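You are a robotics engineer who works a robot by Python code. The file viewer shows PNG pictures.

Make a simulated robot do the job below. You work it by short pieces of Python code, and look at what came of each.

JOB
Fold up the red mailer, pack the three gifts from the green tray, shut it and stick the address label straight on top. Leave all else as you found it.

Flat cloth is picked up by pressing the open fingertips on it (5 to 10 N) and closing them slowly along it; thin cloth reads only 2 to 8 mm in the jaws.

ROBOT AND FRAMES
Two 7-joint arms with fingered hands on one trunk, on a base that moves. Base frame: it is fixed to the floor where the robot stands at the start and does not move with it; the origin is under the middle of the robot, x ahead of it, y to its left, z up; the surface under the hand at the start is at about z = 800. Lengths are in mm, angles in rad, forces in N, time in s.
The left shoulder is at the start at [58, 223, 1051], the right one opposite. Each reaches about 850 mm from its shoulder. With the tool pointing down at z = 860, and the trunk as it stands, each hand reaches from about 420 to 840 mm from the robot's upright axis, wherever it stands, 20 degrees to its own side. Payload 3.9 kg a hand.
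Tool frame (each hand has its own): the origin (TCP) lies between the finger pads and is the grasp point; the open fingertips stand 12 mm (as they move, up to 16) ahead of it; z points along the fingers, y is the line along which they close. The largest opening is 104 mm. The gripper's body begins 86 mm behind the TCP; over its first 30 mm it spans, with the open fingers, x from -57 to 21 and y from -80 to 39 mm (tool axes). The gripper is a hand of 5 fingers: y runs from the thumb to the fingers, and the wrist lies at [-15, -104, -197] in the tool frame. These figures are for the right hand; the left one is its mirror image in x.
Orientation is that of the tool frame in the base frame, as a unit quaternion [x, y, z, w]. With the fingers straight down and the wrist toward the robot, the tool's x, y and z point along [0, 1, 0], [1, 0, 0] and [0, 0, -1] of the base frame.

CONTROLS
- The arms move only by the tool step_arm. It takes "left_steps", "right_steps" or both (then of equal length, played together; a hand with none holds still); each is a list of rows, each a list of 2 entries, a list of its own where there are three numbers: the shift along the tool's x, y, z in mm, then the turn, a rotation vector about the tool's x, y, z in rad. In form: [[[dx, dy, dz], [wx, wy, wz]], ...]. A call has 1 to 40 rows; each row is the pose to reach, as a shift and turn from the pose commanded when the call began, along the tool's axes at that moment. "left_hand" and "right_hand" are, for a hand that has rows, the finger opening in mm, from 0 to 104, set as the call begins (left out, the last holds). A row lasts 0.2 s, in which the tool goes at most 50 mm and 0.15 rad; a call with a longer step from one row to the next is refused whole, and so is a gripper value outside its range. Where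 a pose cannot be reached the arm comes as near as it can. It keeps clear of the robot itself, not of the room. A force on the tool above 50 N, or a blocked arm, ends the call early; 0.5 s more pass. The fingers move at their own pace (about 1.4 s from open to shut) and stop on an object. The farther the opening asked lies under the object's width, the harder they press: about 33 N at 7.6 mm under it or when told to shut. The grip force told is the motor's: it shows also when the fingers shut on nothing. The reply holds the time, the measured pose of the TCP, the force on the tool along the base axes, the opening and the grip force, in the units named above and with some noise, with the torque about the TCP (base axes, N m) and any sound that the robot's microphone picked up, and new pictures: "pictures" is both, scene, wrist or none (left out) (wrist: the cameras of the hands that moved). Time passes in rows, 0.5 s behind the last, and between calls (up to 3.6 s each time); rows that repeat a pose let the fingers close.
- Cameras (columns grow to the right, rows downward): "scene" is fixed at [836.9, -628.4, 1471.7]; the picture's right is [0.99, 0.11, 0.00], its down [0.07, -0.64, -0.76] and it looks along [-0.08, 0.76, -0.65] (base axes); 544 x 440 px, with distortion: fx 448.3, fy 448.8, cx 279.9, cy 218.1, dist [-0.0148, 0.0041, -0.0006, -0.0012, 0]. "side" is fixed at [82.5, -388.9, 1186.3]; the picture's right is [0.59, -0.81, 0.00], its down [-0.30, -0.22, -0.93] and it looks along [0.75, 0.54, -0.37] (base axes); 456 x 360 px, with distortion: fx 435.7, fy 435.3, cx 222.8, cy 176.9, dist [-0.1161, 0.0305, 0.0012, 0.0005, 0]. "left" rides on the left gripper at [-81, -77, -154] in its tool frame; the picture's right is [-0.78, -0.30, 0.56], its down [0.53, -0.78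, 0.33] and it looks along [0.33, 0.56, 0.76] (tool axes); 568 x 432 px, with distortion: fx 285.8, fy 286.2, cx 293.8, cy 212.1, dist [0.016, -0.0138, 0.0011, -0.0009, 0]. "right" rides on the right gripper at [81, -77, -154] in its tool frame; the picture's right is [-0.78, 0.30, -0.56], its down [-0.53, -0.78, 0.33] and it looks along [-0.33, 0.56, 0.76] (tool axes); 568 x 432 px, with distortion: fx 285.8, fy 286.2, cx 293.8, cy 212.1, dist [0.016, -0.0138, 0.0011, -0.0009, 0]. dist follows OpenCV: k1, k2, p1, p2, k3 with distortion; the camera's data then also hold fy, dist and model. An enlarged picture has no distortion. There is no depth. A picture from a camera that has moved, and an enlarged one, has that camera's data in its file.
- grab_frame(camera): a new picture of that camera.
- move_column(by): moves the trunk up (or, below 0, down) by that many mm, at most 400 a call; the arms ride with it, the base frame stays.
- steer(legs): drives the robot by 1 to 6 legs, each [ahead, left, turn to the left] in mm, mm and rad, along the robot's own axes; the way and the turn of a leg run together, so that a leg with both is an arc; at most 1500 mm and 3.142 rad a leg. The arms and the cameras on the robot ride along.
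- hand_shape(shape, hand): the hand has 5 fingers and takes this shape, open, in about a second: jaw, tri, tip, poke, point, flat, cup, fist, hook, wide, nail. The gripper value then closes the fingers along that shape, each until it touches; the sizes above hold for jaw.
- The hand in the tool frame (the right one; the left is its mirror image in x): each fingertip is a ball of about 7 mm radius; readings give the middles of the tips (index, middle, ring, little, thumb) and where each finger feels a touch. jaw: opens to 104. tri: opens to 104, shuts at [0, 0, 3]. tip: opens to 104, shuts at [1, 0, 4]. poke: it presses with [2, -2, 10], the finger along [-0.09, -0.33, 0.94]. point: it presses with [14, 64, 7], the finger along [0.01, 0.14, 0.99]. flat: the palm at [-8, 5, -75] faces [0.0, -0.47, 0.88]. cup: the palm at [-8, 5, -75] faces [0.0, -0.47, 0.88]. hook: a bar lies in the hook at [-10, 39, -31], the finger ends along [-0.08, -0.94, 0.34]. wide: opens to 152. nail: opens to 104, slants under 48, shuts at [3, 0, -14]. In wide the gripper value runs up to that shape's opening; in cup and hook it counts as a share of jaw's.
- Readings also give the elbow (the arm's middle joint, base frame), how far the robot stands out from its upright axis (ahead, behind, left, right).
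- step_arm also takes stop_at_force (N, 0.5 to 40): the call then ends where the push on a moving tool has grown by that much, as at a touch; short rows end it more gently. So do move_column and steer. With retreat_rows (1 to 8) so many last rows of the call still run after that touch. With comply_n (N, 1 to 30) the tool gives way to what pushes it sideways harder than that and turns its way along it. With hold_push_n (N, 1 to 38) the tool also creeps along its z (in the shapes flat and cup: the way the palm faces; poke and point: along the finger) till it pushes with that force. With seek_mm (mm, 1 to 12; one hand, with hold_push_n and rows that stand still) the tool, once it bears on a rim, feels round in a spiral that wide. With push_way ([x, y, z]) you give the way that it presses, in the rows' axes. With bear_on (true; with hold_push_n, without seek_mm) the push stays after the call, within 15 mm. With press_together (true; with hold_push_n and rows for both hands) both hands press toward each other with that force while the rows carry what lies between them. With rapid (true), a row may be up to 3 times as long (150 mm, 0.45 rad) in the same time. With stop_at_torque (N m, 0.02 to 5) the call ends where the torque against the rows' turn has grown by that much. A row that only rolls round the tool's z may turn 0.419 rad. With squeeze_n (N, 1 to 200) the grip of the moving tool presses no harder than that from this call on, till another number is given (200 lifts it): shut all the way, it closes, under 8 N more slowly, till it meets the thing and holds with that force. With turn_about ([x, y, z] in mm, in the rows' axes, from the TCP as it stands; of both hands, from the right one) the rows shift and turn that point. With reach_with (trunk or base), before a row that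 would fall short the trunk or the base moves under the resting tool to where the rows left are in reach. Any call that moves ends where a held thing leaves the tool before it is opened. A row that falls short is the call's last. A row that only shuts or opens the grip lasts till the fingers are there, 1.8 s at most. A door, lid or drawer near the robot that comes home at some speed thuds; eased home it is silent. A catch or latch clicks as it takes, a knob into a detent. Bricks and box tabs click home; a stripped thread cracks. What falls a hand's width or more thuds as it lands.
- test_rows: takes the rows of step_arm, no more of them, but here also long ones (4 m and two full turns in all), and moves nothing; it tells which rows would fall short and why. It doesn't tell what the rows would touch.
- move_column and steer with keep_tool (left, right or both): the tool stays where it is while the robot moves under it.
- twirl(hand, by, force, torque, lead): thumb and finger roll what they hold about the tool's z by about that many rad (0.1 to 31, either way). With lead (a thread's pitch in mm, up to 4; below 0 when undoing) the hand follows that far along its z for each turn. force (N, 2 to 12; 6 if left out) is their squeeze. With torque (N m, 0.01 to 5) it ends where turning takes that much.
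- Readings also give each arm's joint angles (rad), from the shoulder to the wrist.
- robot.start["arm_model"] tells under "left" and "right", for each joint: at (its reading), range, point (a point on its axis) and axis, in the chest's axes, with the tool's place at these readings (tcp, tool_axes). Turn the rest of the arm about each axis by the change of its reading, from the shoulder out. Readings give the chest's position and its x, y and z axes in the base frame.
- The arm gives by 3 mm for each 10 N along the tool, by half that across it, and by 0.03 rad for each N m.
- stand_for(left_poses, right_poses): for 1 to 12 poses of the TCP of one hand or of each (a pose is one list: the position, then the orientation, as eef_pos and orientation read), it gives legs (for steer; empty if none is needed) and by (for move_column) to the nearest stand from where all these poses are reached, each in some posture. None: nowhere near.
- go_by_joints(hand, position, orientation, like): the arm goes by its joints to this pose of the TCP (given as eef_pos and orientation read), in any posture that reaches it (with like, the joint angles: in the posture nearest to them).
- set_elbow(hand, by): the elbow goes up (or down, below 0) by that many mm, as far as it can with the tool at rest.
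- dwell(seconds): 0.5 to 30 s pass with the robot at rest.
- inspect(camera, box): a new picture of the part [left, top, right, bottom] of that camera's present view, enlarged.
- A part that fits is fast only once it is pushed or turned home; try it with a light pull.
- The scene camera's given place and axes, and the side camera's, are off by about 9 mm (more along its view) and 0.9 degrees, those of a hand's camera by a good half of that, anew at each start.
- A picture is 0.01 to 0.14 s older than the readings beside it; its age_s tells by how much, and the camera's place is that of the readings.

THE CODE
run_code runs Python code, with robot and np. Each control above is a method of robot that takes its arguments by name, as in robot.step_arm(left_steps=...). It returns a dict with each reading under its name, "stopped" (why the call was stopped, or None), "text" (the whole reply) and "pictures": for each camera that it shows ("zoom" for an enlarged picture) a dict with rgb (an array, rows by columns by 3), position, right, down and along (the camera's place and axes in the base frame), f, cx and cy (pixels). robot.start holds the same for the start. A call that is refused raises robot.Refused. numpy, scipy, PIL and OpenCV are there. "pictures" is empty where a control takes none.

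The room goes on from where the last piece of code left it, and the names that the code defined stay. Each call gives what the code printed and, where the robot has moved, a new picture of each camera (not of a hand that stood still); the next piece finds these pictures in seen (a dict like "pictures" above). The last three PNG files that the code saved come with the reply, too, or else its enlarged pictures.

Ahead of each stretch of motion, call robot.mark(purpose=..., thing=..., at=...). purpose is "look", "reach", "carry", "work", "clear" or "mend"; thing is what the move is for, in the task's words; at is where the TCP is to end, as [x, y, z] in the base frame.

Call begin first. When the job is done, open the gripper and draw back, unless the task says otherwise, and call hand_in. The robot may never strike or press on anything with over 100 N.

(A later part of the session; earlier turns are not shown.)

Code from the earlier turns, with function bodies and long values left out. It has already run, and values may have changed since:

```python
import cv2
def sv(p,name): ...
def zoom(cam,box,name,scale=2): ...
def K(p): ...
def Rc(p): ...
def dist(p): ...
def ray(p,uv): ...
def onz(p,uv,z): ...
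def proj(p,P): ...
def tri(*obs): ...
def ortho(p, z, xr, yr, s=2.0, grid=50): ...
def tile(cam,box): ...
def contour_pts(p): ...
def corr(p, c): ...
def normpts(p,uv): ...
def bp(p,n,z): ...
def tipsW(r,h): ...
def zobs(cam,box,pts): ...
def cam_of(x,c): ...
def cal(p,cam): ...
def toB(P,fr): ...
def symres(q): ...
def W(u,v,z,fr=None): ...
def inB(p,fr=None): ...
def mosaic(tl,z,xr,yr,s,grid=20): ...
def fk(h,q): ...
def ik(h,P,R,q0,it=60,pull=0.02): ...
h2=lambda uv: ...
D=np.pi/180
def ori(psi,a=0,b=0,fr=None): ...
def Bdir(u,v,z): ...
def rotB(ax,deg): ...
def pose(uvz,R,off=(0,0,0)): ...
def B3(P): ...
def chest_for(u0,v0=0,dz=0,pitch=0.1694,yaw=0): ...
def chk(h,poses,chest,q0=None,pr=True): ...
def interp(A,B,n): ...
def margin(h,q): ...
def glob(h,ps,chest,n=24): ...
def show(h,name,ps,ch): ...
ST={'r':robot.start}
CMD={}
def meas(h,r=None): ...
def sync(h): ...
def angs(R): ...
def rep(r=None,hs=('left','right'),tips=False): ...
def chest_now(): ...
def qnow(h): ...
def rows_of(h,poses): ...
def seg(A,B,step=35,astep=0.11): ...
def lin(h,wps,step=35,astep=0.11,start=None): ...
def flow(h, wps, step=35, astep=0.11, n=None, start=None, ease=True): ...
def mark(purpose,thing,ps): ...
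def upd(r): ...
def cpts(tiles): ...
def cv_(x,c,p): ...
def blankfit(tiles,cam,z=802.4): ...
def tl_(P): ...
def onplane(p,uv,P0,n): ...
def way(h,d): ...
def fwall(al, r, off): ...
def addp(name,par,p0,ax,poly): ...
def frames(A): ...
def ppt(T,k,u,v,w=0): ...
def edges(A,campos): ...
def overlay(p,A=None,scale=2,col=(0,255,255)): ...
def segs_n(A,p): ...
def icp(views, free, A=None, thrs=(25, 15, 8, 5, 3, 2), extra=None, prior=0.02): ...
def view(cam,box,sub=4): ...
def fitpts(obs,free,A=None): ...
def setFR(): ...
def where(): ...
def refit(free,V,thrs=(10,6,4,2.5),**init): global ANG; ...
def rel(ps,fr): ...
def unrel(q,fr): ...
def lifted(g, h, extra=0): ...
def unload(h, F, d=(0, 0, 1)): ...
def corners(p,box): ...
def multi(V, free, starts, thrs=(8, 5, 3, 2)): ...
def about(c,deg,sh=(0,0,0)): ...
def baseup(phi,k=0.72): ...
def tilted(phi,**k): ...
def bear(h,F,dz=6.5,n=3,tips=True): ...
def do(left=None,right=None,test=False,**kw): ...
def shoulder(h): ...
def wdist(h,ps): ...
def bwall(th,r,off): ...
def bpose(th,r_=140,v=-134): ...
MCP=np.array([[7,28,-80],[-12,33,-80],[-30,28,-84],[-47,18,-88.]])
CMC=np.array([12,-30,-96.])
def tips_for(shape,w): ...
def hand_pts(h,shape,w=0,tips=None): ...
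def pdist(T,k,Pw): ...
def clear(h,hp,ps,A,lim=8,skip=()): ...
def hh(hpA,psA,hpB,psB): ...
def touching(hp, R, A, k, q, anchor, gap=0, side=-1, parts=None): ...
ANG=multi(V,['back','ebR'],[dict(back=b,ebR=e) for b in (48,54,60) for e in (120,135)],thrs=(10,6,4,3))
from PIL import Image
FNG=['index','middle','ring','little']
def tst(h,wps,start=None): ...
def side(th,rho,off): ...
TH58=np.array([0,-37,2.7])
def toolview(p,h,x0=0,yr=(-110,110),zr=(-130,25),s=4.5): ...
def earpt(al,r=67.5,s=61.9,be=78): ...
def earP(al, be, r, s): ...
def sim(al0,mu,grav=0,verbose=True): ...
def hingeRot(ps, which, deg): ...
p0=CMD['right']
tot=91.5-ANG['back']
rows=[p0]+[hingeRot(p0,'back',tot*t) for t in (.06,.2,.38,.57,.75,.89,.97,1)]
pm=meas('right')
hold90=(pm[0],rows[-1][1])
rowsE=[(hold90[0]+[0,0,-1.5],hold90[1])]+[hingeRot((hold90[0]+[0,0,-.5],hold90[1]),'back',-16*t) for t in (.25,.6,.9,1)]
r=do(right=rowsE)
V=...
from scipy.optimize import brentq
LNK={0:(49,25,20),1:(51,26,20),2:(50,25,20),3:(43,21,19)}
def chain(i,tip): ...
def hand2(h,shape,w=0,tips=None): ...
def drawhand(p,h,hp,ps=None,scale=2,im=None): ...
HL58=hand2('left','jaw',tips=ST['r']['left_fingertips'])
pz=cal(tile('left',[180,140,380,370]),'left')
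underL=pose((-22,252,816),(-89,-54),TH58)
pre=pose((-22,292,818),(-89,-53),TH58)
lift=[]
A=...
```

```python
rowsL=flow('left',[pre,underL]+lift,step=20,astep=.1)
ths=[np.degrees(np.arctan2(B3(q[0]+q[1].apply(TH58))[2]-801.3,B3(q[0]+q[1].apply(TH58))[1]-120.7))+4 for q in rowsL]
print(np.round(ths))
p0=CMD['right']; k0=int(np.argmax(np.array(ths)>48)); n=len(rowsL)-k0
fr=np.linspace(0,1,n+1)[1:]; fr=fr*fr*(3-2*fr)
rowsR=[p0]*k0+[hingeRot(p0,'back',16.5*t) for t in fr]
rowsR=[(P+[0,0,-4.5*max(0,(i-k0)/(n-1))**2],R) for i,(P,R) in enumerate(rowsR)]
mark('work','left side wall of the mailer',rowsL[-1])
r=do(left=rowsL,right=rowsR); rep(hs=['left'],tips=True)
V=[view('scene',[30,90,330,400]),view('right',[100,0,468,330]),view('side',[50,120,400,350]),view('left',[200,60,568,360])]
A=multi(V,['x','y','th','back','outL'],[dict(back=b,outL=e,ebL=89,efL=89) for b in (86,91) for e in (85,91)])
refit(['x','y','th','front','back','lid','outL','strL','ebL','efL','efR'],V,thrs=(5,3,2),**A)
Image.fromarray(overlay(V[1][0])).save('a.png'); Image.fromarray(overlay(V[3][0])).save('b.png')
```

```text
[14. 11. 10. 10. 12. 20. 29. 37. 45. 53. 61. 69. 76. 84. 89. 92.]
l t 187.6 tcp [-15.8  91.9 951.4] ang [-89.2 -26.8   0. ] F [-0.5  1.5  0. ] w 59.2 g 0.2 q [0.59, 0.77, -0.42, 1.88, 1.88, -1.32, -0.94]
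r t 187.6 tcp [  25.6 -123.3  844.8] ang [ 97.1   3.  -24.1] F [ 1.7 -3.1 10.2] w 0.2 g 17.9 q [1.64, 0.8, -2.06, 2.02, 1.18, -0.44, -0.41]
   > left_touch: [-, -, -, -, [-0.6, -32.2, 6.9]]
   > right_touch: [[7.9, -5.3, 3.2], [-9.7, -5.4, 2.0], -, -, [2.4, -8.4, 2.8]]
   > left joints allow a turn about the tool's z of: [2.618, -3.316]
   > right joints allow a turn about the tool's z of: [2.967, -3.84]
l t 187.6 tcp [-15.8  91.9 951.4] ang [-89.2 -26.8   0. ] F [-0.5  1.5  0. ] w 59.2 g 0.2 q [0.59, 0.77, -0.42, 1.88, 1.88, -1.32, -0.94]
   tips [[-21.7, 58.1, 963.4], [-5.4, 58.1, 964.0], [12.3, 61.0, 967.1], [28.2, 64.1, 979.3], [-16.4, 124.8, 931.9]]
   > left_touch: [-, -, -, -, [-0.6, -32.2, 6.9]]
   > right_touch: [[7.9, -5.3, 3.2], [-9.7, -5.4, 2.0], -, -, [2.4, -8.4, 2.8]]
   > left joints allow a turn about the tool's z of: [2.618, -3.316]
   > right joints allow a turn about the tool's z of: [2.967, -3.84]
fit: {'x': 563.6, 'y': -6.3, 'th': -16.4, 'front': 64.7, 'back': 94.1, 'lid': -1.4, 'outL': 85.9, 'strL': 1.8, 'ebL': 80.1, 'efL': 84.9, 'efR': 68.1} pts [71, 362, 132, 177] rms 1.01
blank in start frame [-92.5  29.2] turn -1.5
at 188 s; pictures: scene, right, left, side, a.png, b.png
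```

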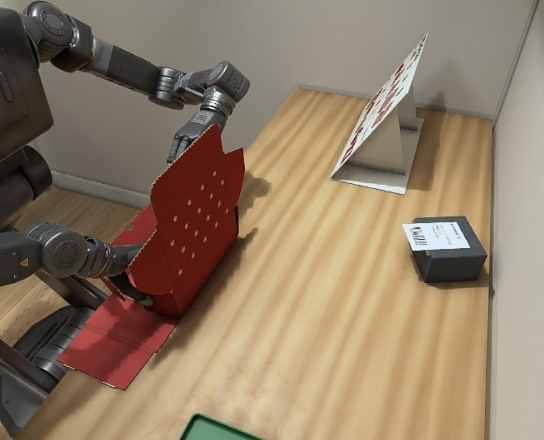

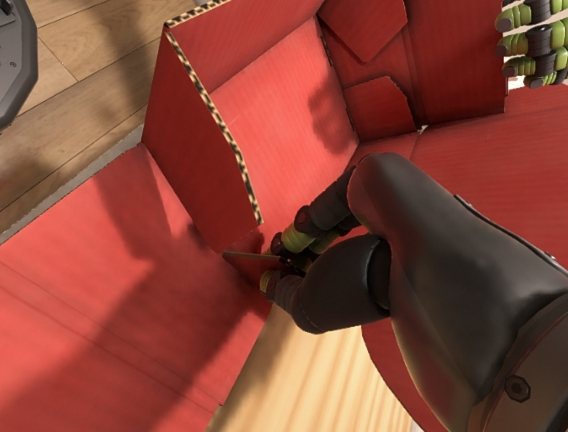

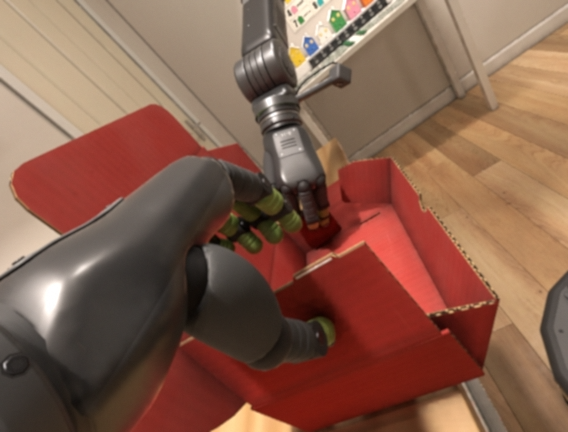

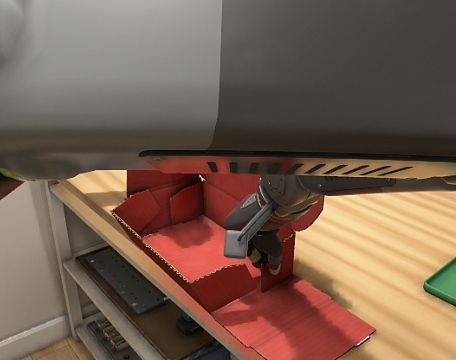

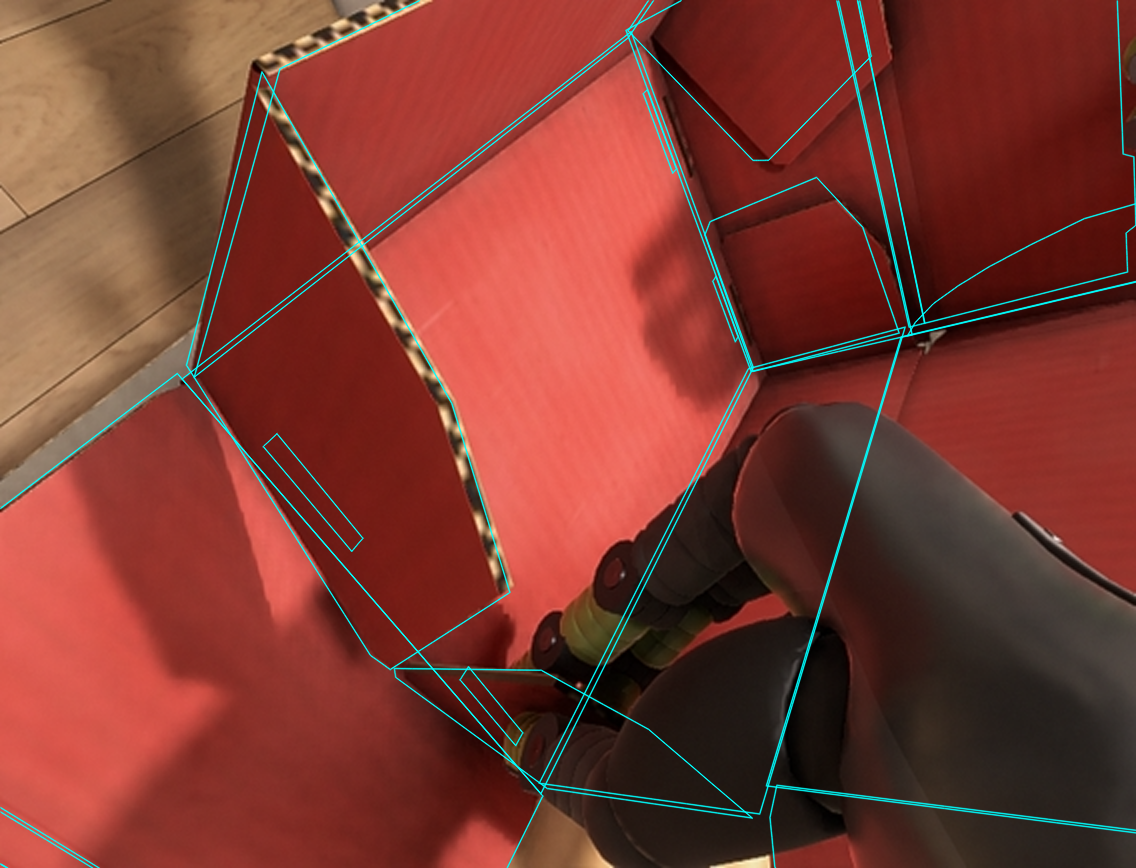

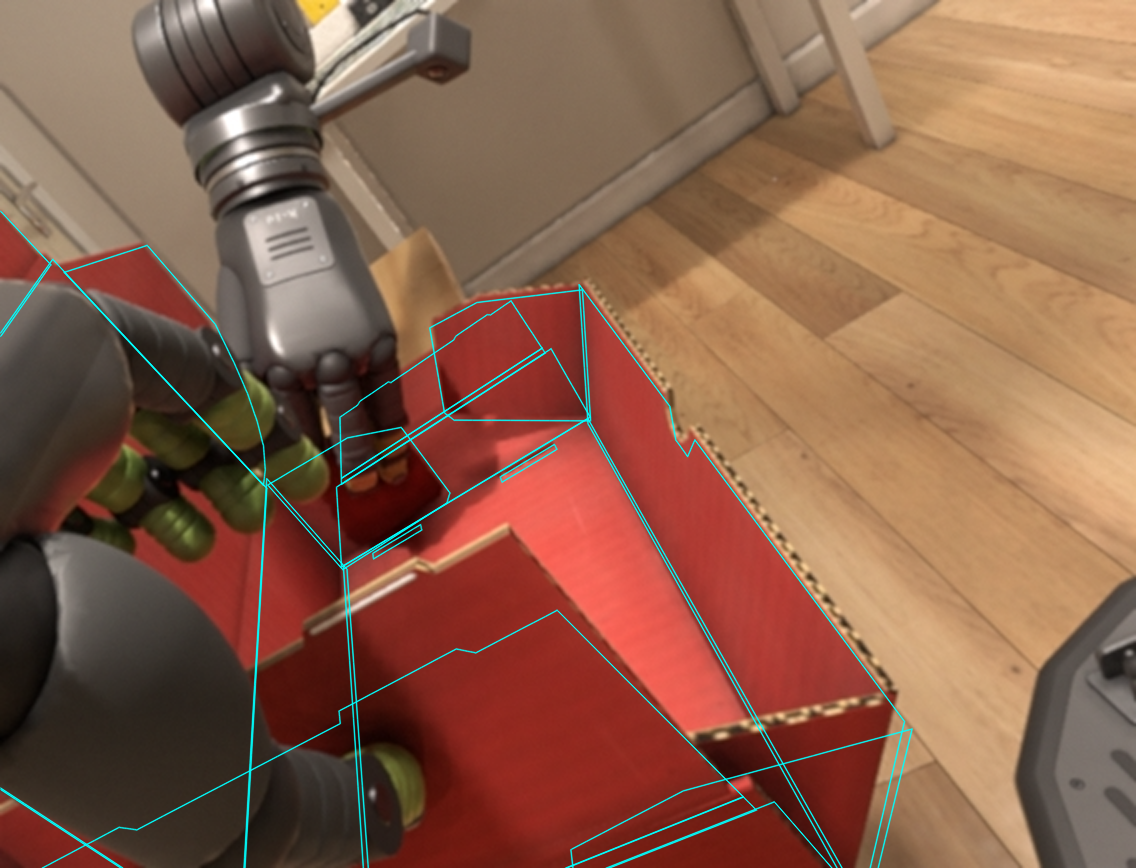

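```python
def tilt(deg,**k):
    # base tipped about its right crease, the right flap staying on the table
    return dict(roll=deg,z=801.2+120.7*np.sin(deg*D),outR=deg,**k)
st=[tilt(t,outL=o,back=91,ebL=89,efL=89,strL=0,x=563,y=y) for t in (0,2,4,6) for o in (84,90) for y in (-1,-6)]
A=multi(V,['x','y','th','z','roll','outR','back','outL'],st)
refit(['x','y','th','z','roll','outR','front','back','lid','outL','strL','ebL','efL','efR','ebR'],V,thrs=(5,3,2),**A)
Image.fromarray(overlay(V[1][0])).save('a.png'); Image.fromarray(overlay(V[3][0])).save('b.png'); Image.fromarray(overlay(V[2][0])).save('c.png')
```

```text
fit: {'x': 564.5, 'y': -8.2, 'th': -16.9, 'z': 806.8, 'roll': 1.5, 'outR': 1.1, 'front': 63.7, 'back': 92.4, 'lid': -0.2, 'outL': 88.4, 'strL': 3.6, 'ebL': 95.7, 'efL': 91.2, 'efR': 69.2, 'ebR': 85.6} pts [70, 404, 165, 304] rms 0.91
blank in start frame [-91.2  27.6] turn -2.0
at 188 s; pictures: a.png, b.png, c.png
```

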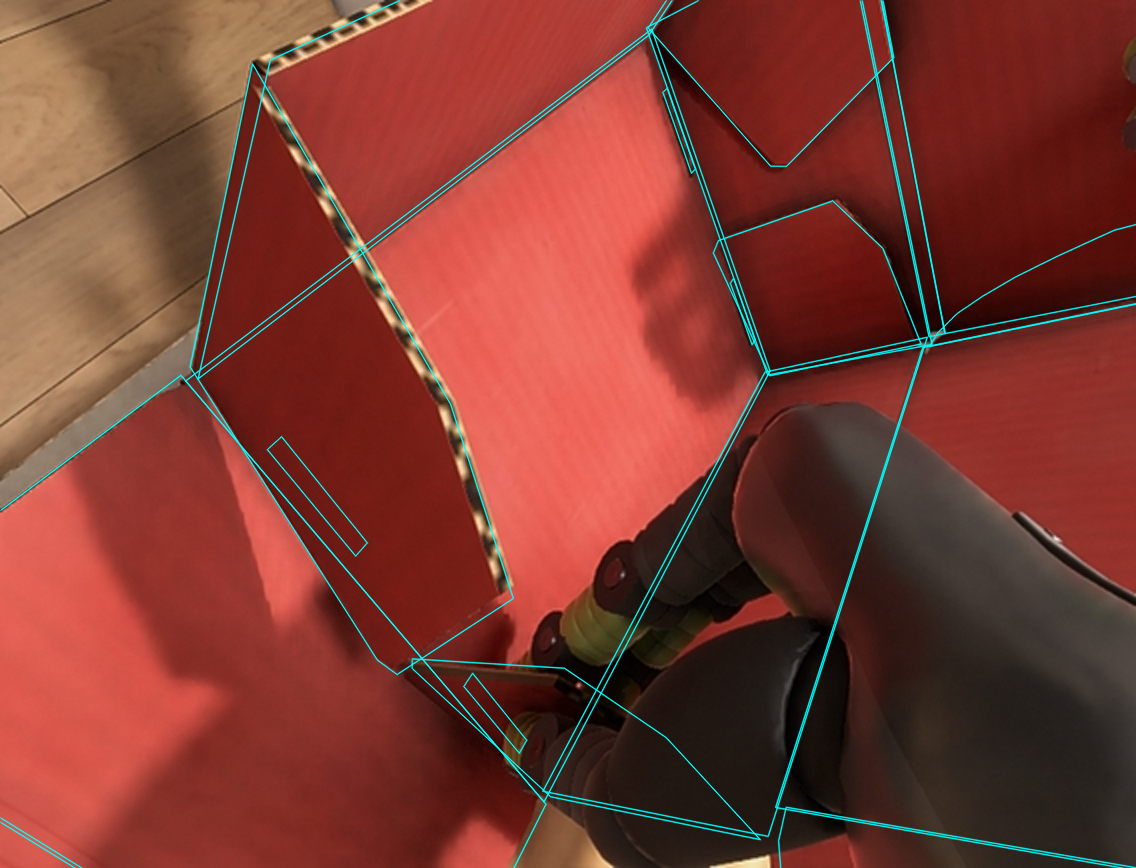

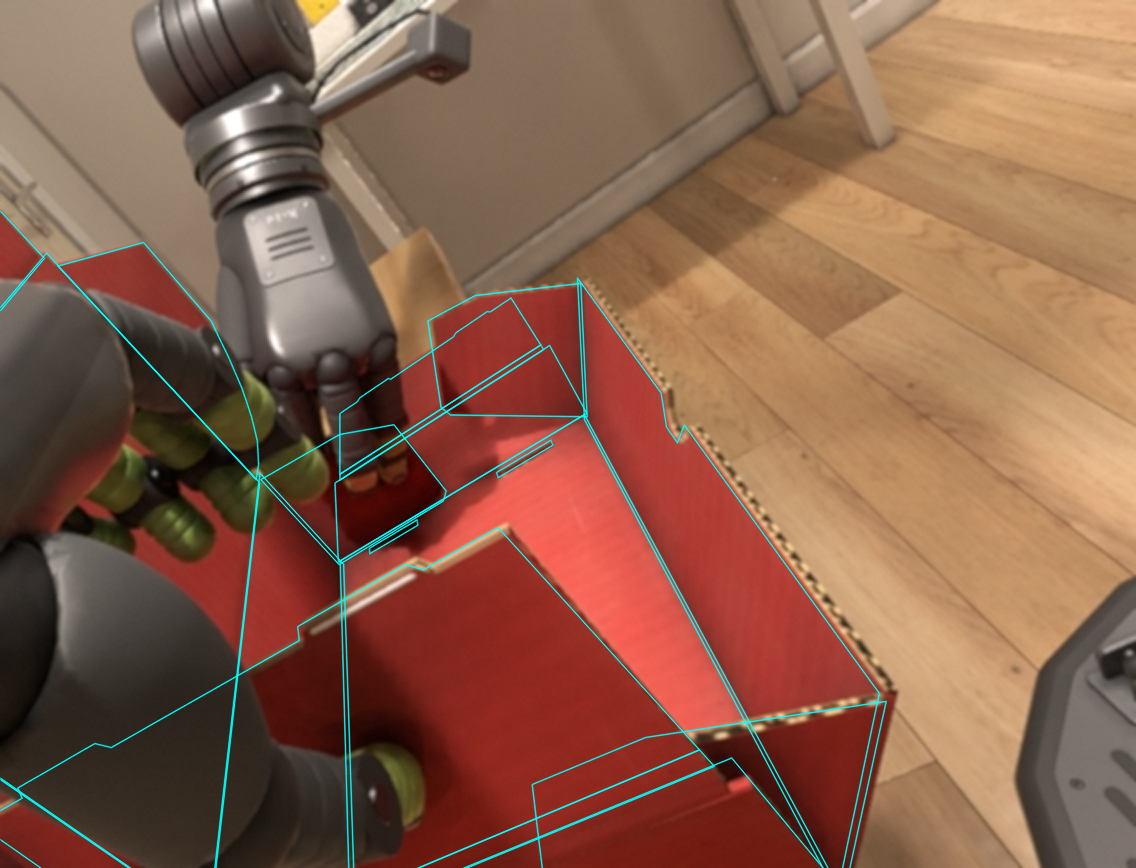

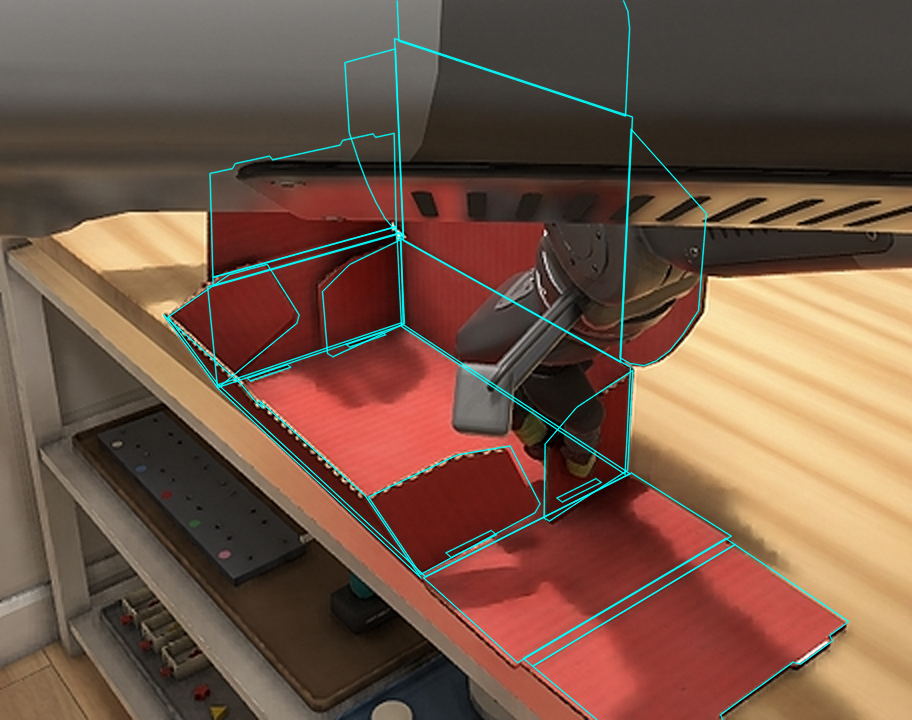

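```python
H1=np.array([120.7,876.6])
def over(ph,r,off=9.8):
    t=ph*D; return H1+r*np.array([-np.sin(t),np.cos(t)])+off*np.array([np.cos(t),np.sin(t)])
THL=np.array(ST['r']['left_fingertips'][4],float); print(THL,np.round(B3(tipsW(ST['r'],'left')[4]),1),np.round(B3(CMD['left'][0]+CMD['left'][1].apply(THL)),1))
HL58=hand2('left','jaw',tips=ST['r']['left_fingertips']); HRt=hand2('right','tri',tips=ST['r']['right_fingertips'])
Alev=dict(ANG,z=801.2,roll=0,outR=0,back=88,outL=90.5,ebL=91,lid=-.5)
p0=CMD['right']; eR=hingeRot((p0[0]+[0,0,2.5],p0[1]),'back',-3.5)
wp=[]
for ph,r_,a in [(2,51,-25),(15,48,-22),(30,46,-18),(45,46,-13),(60,47,-8),(72,49,-4)]:
    v,z=over(ph,r_); q=pose((-18,v,z),(-89,a),THL); wp.append(q)
    print(ph,np.round([v,z]),clear('left',HL58,q,dict(Alev,strL=ph),lim=14),hh(HL58,q,HRt,eR),wdist('left',q))
rowsL=flow('left',wp,step=11,astep=.1)
rowsR=interp(p0,eR,2)
do(left=rowsL,right=rowsR,test=True)
```

```text
[ -0.1 -38.2   2.6] [-20.4 131.1 931.9] [-20.1 133.2 932. ]
2 [129. 928.] ['innL-thumb 1(-18,246,out)'] middle-middle 128 408
15 [118. 926.] ['innL-thumb 1(-18,243,out)'] middle-middle 113 403
30 [106. 921.] ['innL-thumb 1(-18,241,out)'] middle-middle 96 399
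45 [ 95. 916.] ['innL-thumb 1(-17,241,out)'] middle-middle 79 396
60 [ 85. 909.] ['innL-thumb 1(-17,242,out)'] middle-middle 64 395
72 [ 77. 901.] ['innL-thumb 1(-17,244,out)'] middle-middle 54 396
10 rows: every row is in reach
left fingertips at the last pose, as now bent (base frame): [[542.0, 0.0, 906.0], [559.0, -5.0, 906.0], [575.0, -9.0, 910.0], [589.0, -15.0, 922.0], [568.0, 69.0, 901.0]]
right fingertips at the last pose, as now bent (base frame): [[546.0, -128.0, 838.0], [563.0, -129.0, 845.0], [554.0, -129.0, 914.0], [563.0, -132.0, 923.0], [550.0, -140.0, 841.0]]
at 188 s; pictures: scene, side
```

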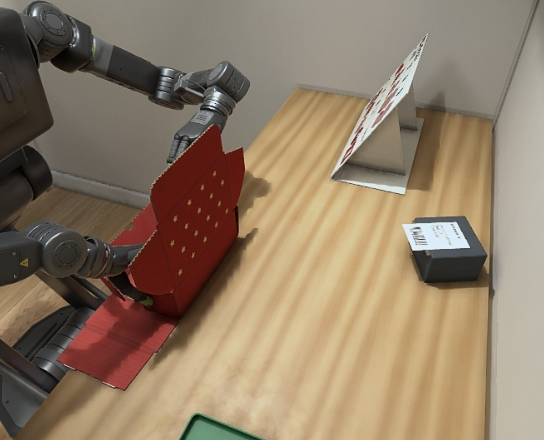

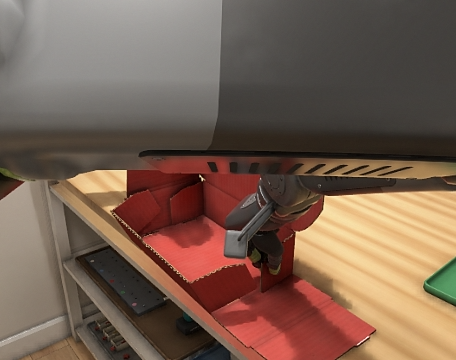

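```python
mark('work','left inner flap of the mailer',rowsL[-1])
r=do(left=rowsL,right=rowsR); rep(hs=['left'],tips=True)
V=[view('scene',[30,90,330,400]),view('right',[100,0,468,330]),view('side',[50,120,400,350]),view('left',[200,130,568,432])]
ANG.update(Alev)
A=multi(V,['x','y','th','back','front','outL','strL'],[dict(strL=s,outL=o,efL=110,front=f) for s in (60,72) for o in (86,91) for f in (65,70)])
refit(['x','y','th','z','roll','front','back','lid','outL','strL','innL','ebL','efL','efR'],V,thrs=(5,3,2),**A)
Image.fromarray(overlay(V[1][0])).save('a.png'); Image.fromarray(overlay(V[3][0])).save('b.png'); Image.fromarray(overlay(V[2][0])).save('c.png')
```

```text
l t 190.1 tcp [-18.   36.9 909.5] ang [-89.   -3.8   0.2] F [-0.3  4.   4.4] w 59.4 g 0.2 q [0.83, 0.61, -0.78, 1.93, 1.44, -1.41, -0.58]
r t 190.1 tcp [  24.  -120.1  845.3] ang [ 97.3   2.6 -20.4] F [ 1.3 -1.4  2.4] w 0.2 g 18.1 q [1.7, 0.77, -2.11, 1.98, 1.39, -0.42, -0.54]
   > left_touch: [-, -, -, -, [-0.1, -40.2, 9.8]]
   > right_touch: [[8.7, -3.3, 2.4], [-8.0, -7.4, 2.7], -, -, [1.9, -8.0, 3.1]]
   > left joints allow a turn about the tool's z of: [2.793, -1.745]
   > right joints allow a turn about the tool's z of: [0.0, -2.618]
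l t 190.1 tcp [-18.   36.9 909.5] ang [-89.   -3.8   0.2] F [-0.3  4.   4.4] w 59.4 g 0.2 q [0.83, 0.61, -0.78, 1.93, 1.44, -1.41, -0.58]
   tips [[-23.6, 1.1, 907.4], [-7.3, 1.0, 907.9], [10.4, 2.5, 911.8], [26.3, 0.7, 924.2], [-18.5, 76.1, 903.7]]
   > left_touch: [-, -, -, -, [-0.1, -40.2, 9.8]]
   > right_touch: [[8.7, -3.3, 2.4], [-8.0, -7.4, 2.7], -, -, [1.9, -8.0, 3.1]]
   > left joints allow a turn about the tool's z of: [2.793, -1.745]
   > right joints allow a turn about the tool's z of: [0.0, -2.618]
fit: {'x': 561.2, 'y': -15.5, 'th': -17.4, 'z': 802.8, 'roll': 0.2, 'front': 65.9, 'back': 92.7, 'lid': -27.6, 'outL': 85.7, 'strL': 55.2, 'innL': 14.8, 'ebL': 90.1, 'efL': 109.9, 'efR': 66.1} pts [65, 241, 100, 372] rms 0.85
blank in start frame [-92.5  19.7] turn -2.4
at 190 s; pictures: scene, right, left, side, a.png, b.png, c.png
```

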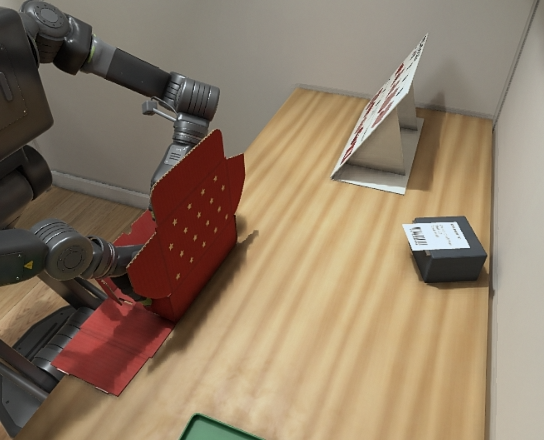

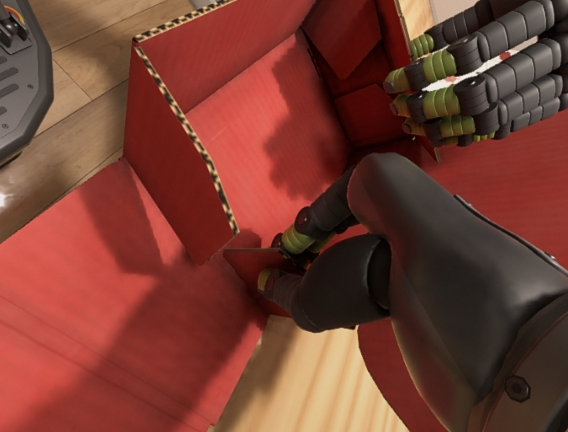

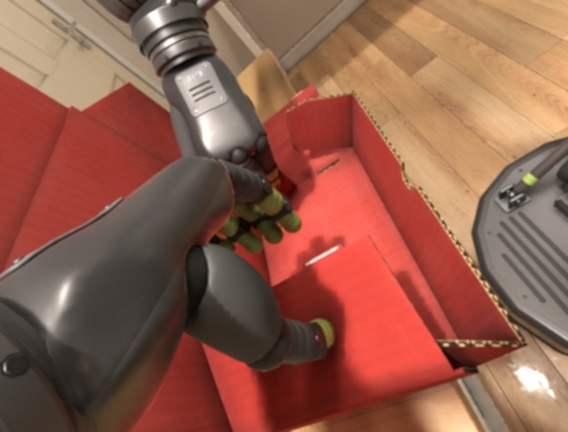

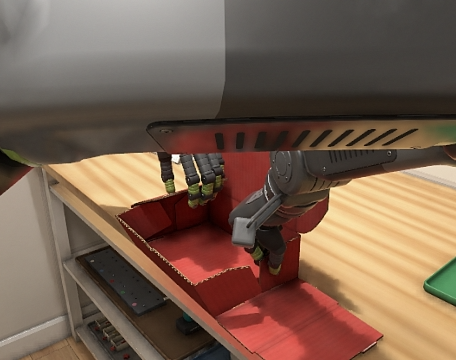

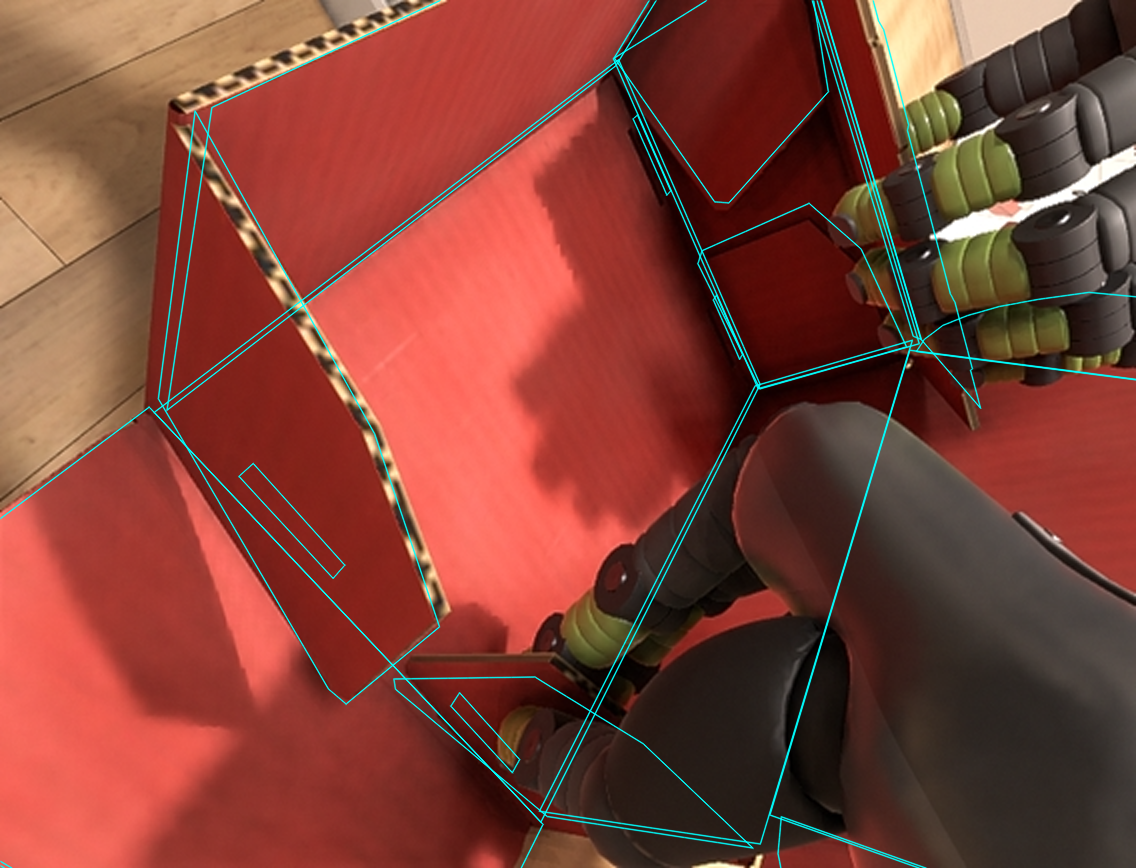

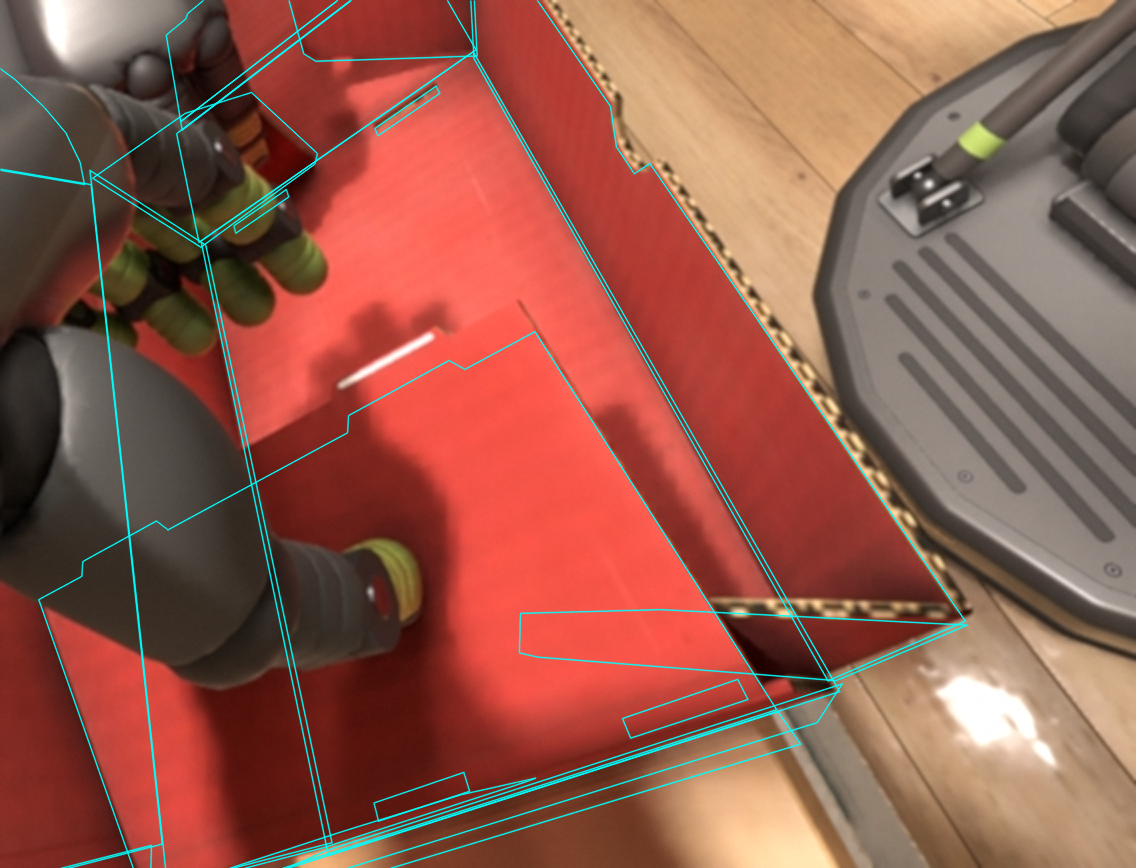

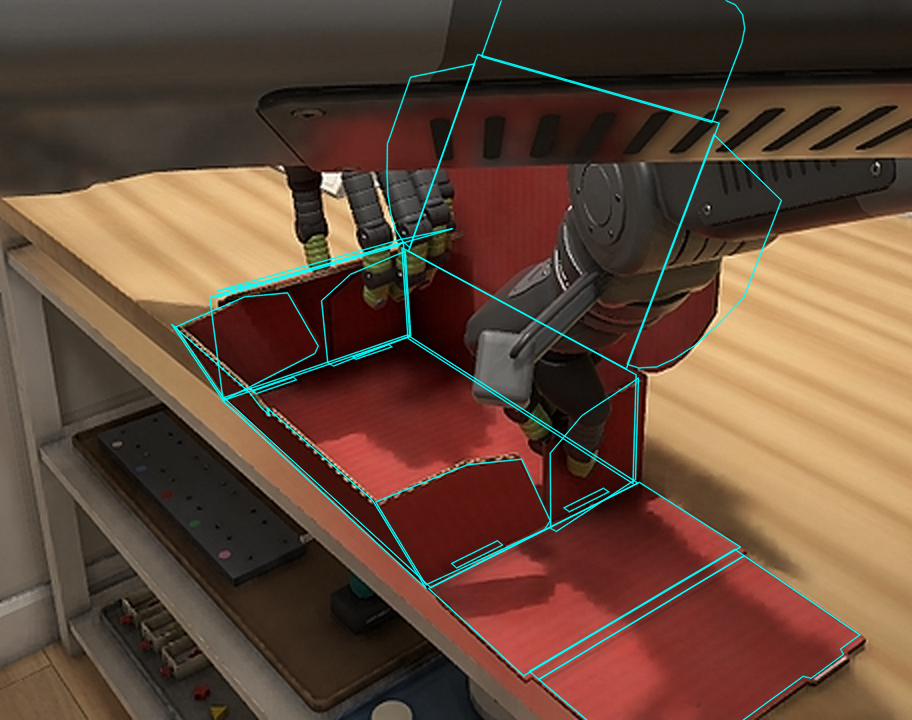

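```python
ANG.update(lid=-.5,z=801.2,roll=0,back=89,efR=69)
V=[view('scene',[30,90,330,400]),view('right',[100,0,468,330]),view('side',[90,140,400,350]),view('left',[200,130,568,432])]
A=multi(V,['x','y','th','back','front','outL','strL','innL','efL'],[dict(strL=s,innL=i,outL=o,efL=110) for s,i in ((52,14),(66,3),(45,25)) for o in (86,90)])
refit(['x','y','th','front','back','outL','strL','innL','efL','efR'],V,thrs=(4,2.5,2),**A)
pz=cal(tile('right',[280,0,460,170]),'right'); Image.fromarray(overlay(pz)).save('a.png')
pz=cal(tile('left',[380,270,568,432]),'left'); Image.fromarray(overlay(pz)).save('b.png')
pz=zoom('side',[105,165,235,265],'c.png')
```

```text
fit: {'x': 560.3, 'y': -16.9, 'th': -17.4, 'front': 66.1, 'back': 87.1, 'outL': 83.3, 'strL': 59.6, 'innL': 10.9, 'efL': 104.6, 'efR': 68.9} pts [70, 294, 135, 391] rms 0.87
blank in start frame [-92.9  18.1] turn -2.5
at 190 s; pictures: a.png, b.png, c.png
```

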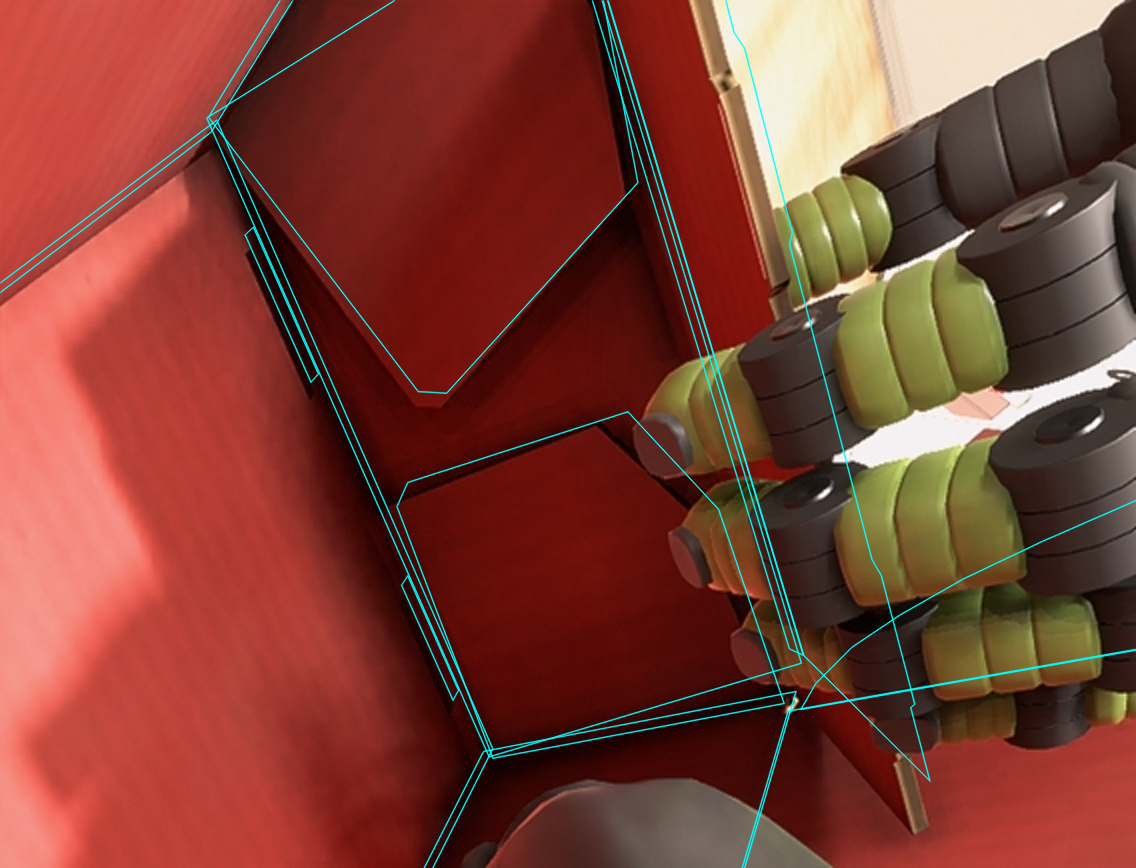

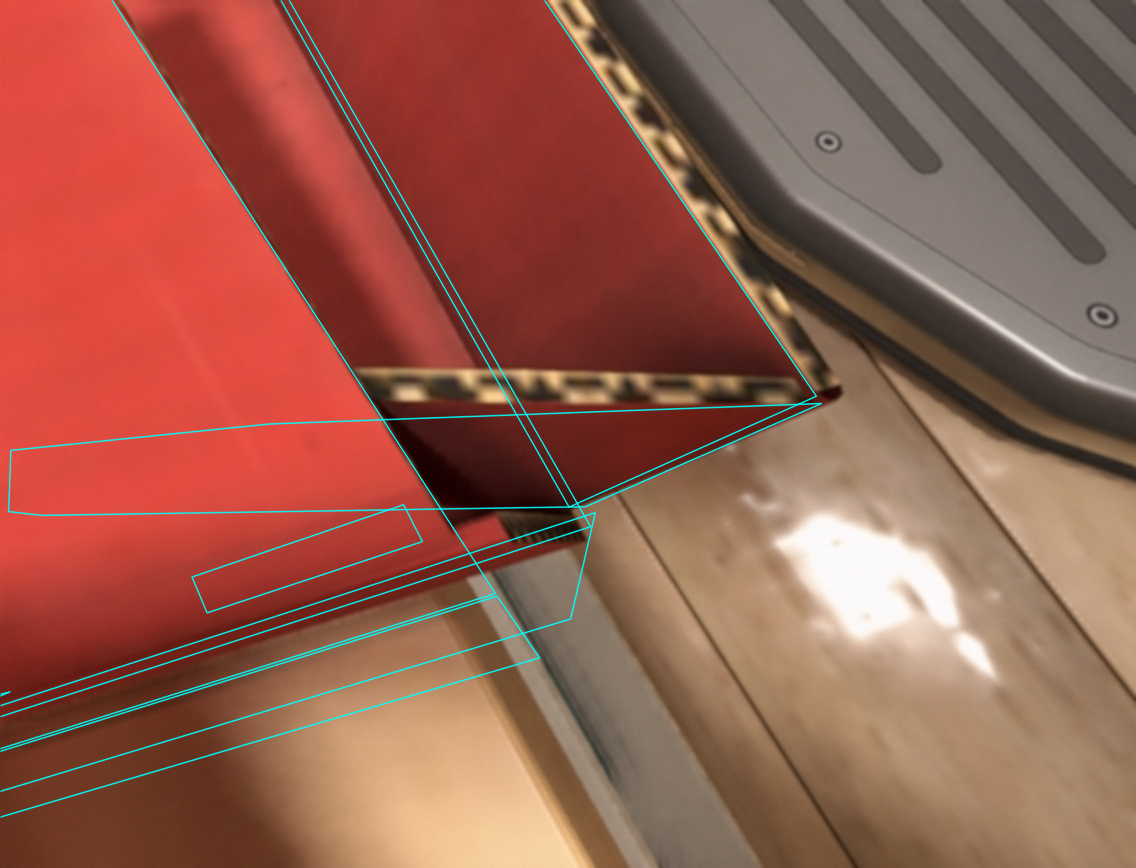

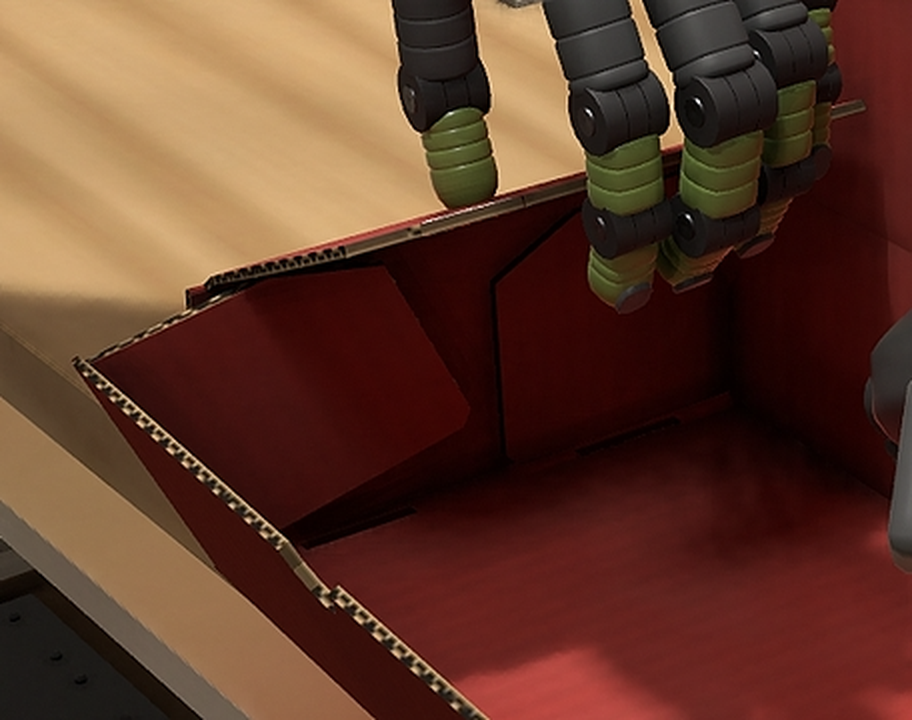

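```python
ANG.update(outL=90,strL=56,innL=11,efL=110,ebL=90)
Pl,Rl=CMD['left']; print('L cmd thumb',np.round(B3(Pl+Rl.apply(THL)),1),'meas',np.round(B3(tipsW(ST['r'],'left')[4]),1))
tl=B3(Pl+Rl.apply(THL)); endL=pose((tl[0],tl[1]+.5,tl[2]-7.5),(-88,-2),THL)
T=frames(ANG); tipF=B3(ppt(T,'efR',-76.3-43,-117.3-48)); print(tipF)
pinF=pose(tipF,(79,0,-21),(0,0,3))
p0=CMD['right']; b0=B3(p0[0]); print(np.round(b0,1),angs(p0[1]))
rowsR=[p0]*3+flow('right',[pose((10,-127,856),(92,1,-21)),pose((-20,-136,862),(85,0,-21)),pinF],step=16,astep=.1)
HT56=hand2('right','tri',56)
for q in rowsR[2:]: print(np.round(B3(q[0]),0),clear('right',HT56,q,ANG,lim=9),hh(HL58,endL,HT56,q),wdist('right',q))
do(right=rowsR,left=interp(CMD['left'],endL,2),test=True)
```

```text
L cmd thumb [-17.4  86.5 901.1] meas [-18.   85.5 903.7]
[ -52.7628547  -134.59210593  858.64550342]
[  25.6 -107.6  844.9] [ 98.2   2.3 -19.9]
[  26. -108.  845.] ['ebR-ring 7(161,-159,in)'] middle-middle 44 384
[  23. -113.  848.] ['ebR-ring 9(164,-163,in)'] middle-middle 47 376
[  15. -124.  854.] [] middle-middle 54 359
[   3. -131.  858.] [] middle-middle 58 340
[ -11. -135.  861.] [] middle-middle 62 322
[ -25. -136.  862.] [] middle-middle 65 304
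[ -39. -136.  862.] [] index-middle 67 287
[ -50. -135.  862.] [] index-middle 68 276
[ -54. -134.  861.] [] index-middle 69 271
11 rows: every row is in reach
left fingertips at the last pose, as now bent (base frame): [[543.0, 0.0, 895.0], [559.0, -5.0, 895.0], [576.0, -9.0, 900.0], [590.0, -15.0, 912.0], [570.0, 70.0, 894.0]]
right fingertips at the last pose, as now bent (base frame): [[464.0, -126.0, 853.0], [477.0, -134.0, 861.0], [467.0, -132.0, 930.0], [474.0, -138.0, 939.0], [462.0, -139.0, 856.0]]
at 190 s; pictures: scene, side
```

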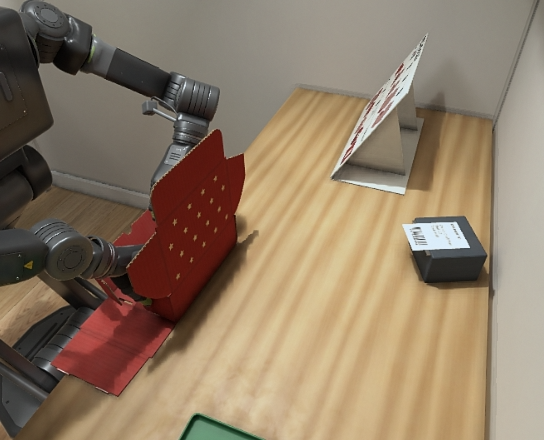

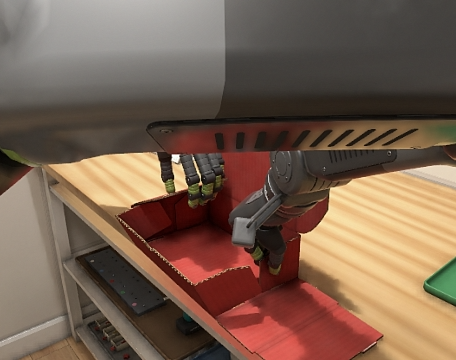

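```python
mark('work','left inner flap of the mailer',endL)
r=do(left=interp(CMD['left'],endL,2)); rep(hs=['left'],tips=True)
mark('reach','right front ear, to pull the front wall upright',pinF)
r=do(right=rowsR[1:],right_hand=56); rep(hs=['left'],tips=True)
V=[view('scene',[30,90,330,400]),view('right',[100,0,468,330]),view('side',[90,140,400,350]),view('left',[200,130,568,432])]
A=multi(V,['x','y','th','back','front','efR','ebR'],[dict(back=b,strL=62,innL=12,efL=115,ebR=80) for b in (75,80,85)])
refit(['x','y','th','front','back','strL','efL','efR','ebR'],V,thrs=(4,2.5,2),**A)
Image.fromarray(overlay(V[1][0])).save('a.png'); Image.fromarray(overlay(V[2][0])).save('b.png')
pz=zoom('side',[105,165,235,265],'c.png')
```

```text
l t 191.0 tcp [-15.1  45.6 901.9] ang [-88.2  -1.5   0.1] F [0.7 2.5 8.3] w 56.0 g 0.0 q [0.84, 0.6, -0.8, 1.92, 1.41, -1.42, -0.57]
   > left_touch: [-, -, -, -, [-4.3, -40.3, 11.0]]
   > right_touch: [[9.2, -3.0, 3.3], [-7.9, -7.6, 2.2], -, -, [2.3, -7.9, 3.4]]
   > left joints allow a turn about the tool's z of: [2.793, -1.745]
l t 191.0 tcp [-15.1  45.6 901.9] ang [-88.2  -1.5   0.1] F [0.7 2.5 8.3] w 56.0 g 0.0 q [0.84, 0.6, -0.8, 1.92, 1.41, -1.42, -0.57]
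   tips [[-20.3, 9.8, 898.4], [-4.0, 9.9, 898.9], [13.7, 11.5, 902.8], [29.6, 9.4, 915.0], [-15.8, 81.1, 898.9]]
   > left_touch: [-, -, -, -, [-4.3, -40.3, 11.0]]
   > right_touch: [[9.2, -3.0, 3.3], [-7.9, -7.6, 2.2], -, -, [2.3, -7.9, 3.4]]
   > left joints allow a turn about the tool's z of: [2.793, -1.745]
r t 195.3 tcp [ -54.6 -134.4  859.9] ang [ 78.8   0.1 -21. ] F [0.3 0.2 0.1] w 55.9 g 0.1 q [1.44, 1.0, -1.89, 2.39, 0.62, -0.76, 0.28]
   > left_touch: [-, -, -, -, [-3.1, -41.6, 10.7]]
   > right joints allow a turn about the tool's z of: [2.443, -4.363]
l t 195.3 tcp [-16.8  45.7 900.7] ang [-88.3  -1.5   0.1] F [ 1.5 -0.7  7. ] w 57.8 g 0.1 q [0.84, 0.6, -0.8, 1.92, 1.41, -1.42, -0.57]
   tips [[-22.0, 9.9, 897.2], [-5.7, 10.0, 897.7], [11.9, 11.5, 901.6], [27.9, 9.4, 913.9], [-18.5, 82.3, 897.0]]
   > left_touch: [-, -, -, -, [-3.1, -41.6, 10.7]]
   > right joints allow a turn about the tool's z of: [2.443, -4.363]
fit: {'x': 560.9, 'y': -16.8, 'th': -17.5, 'front': 68.8, 'back': 87.7, 'strL': 61.5, 'efL': 122.1, 'efR': 69.9, 'ebR': 74.9} pts [62, 266, 58, 293] rms 0.89
blank in start frame [-92.4  18.3] turn -2.5
at 195 s; pictures: scene, right, left, side, a.png, b.png, c.png
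```

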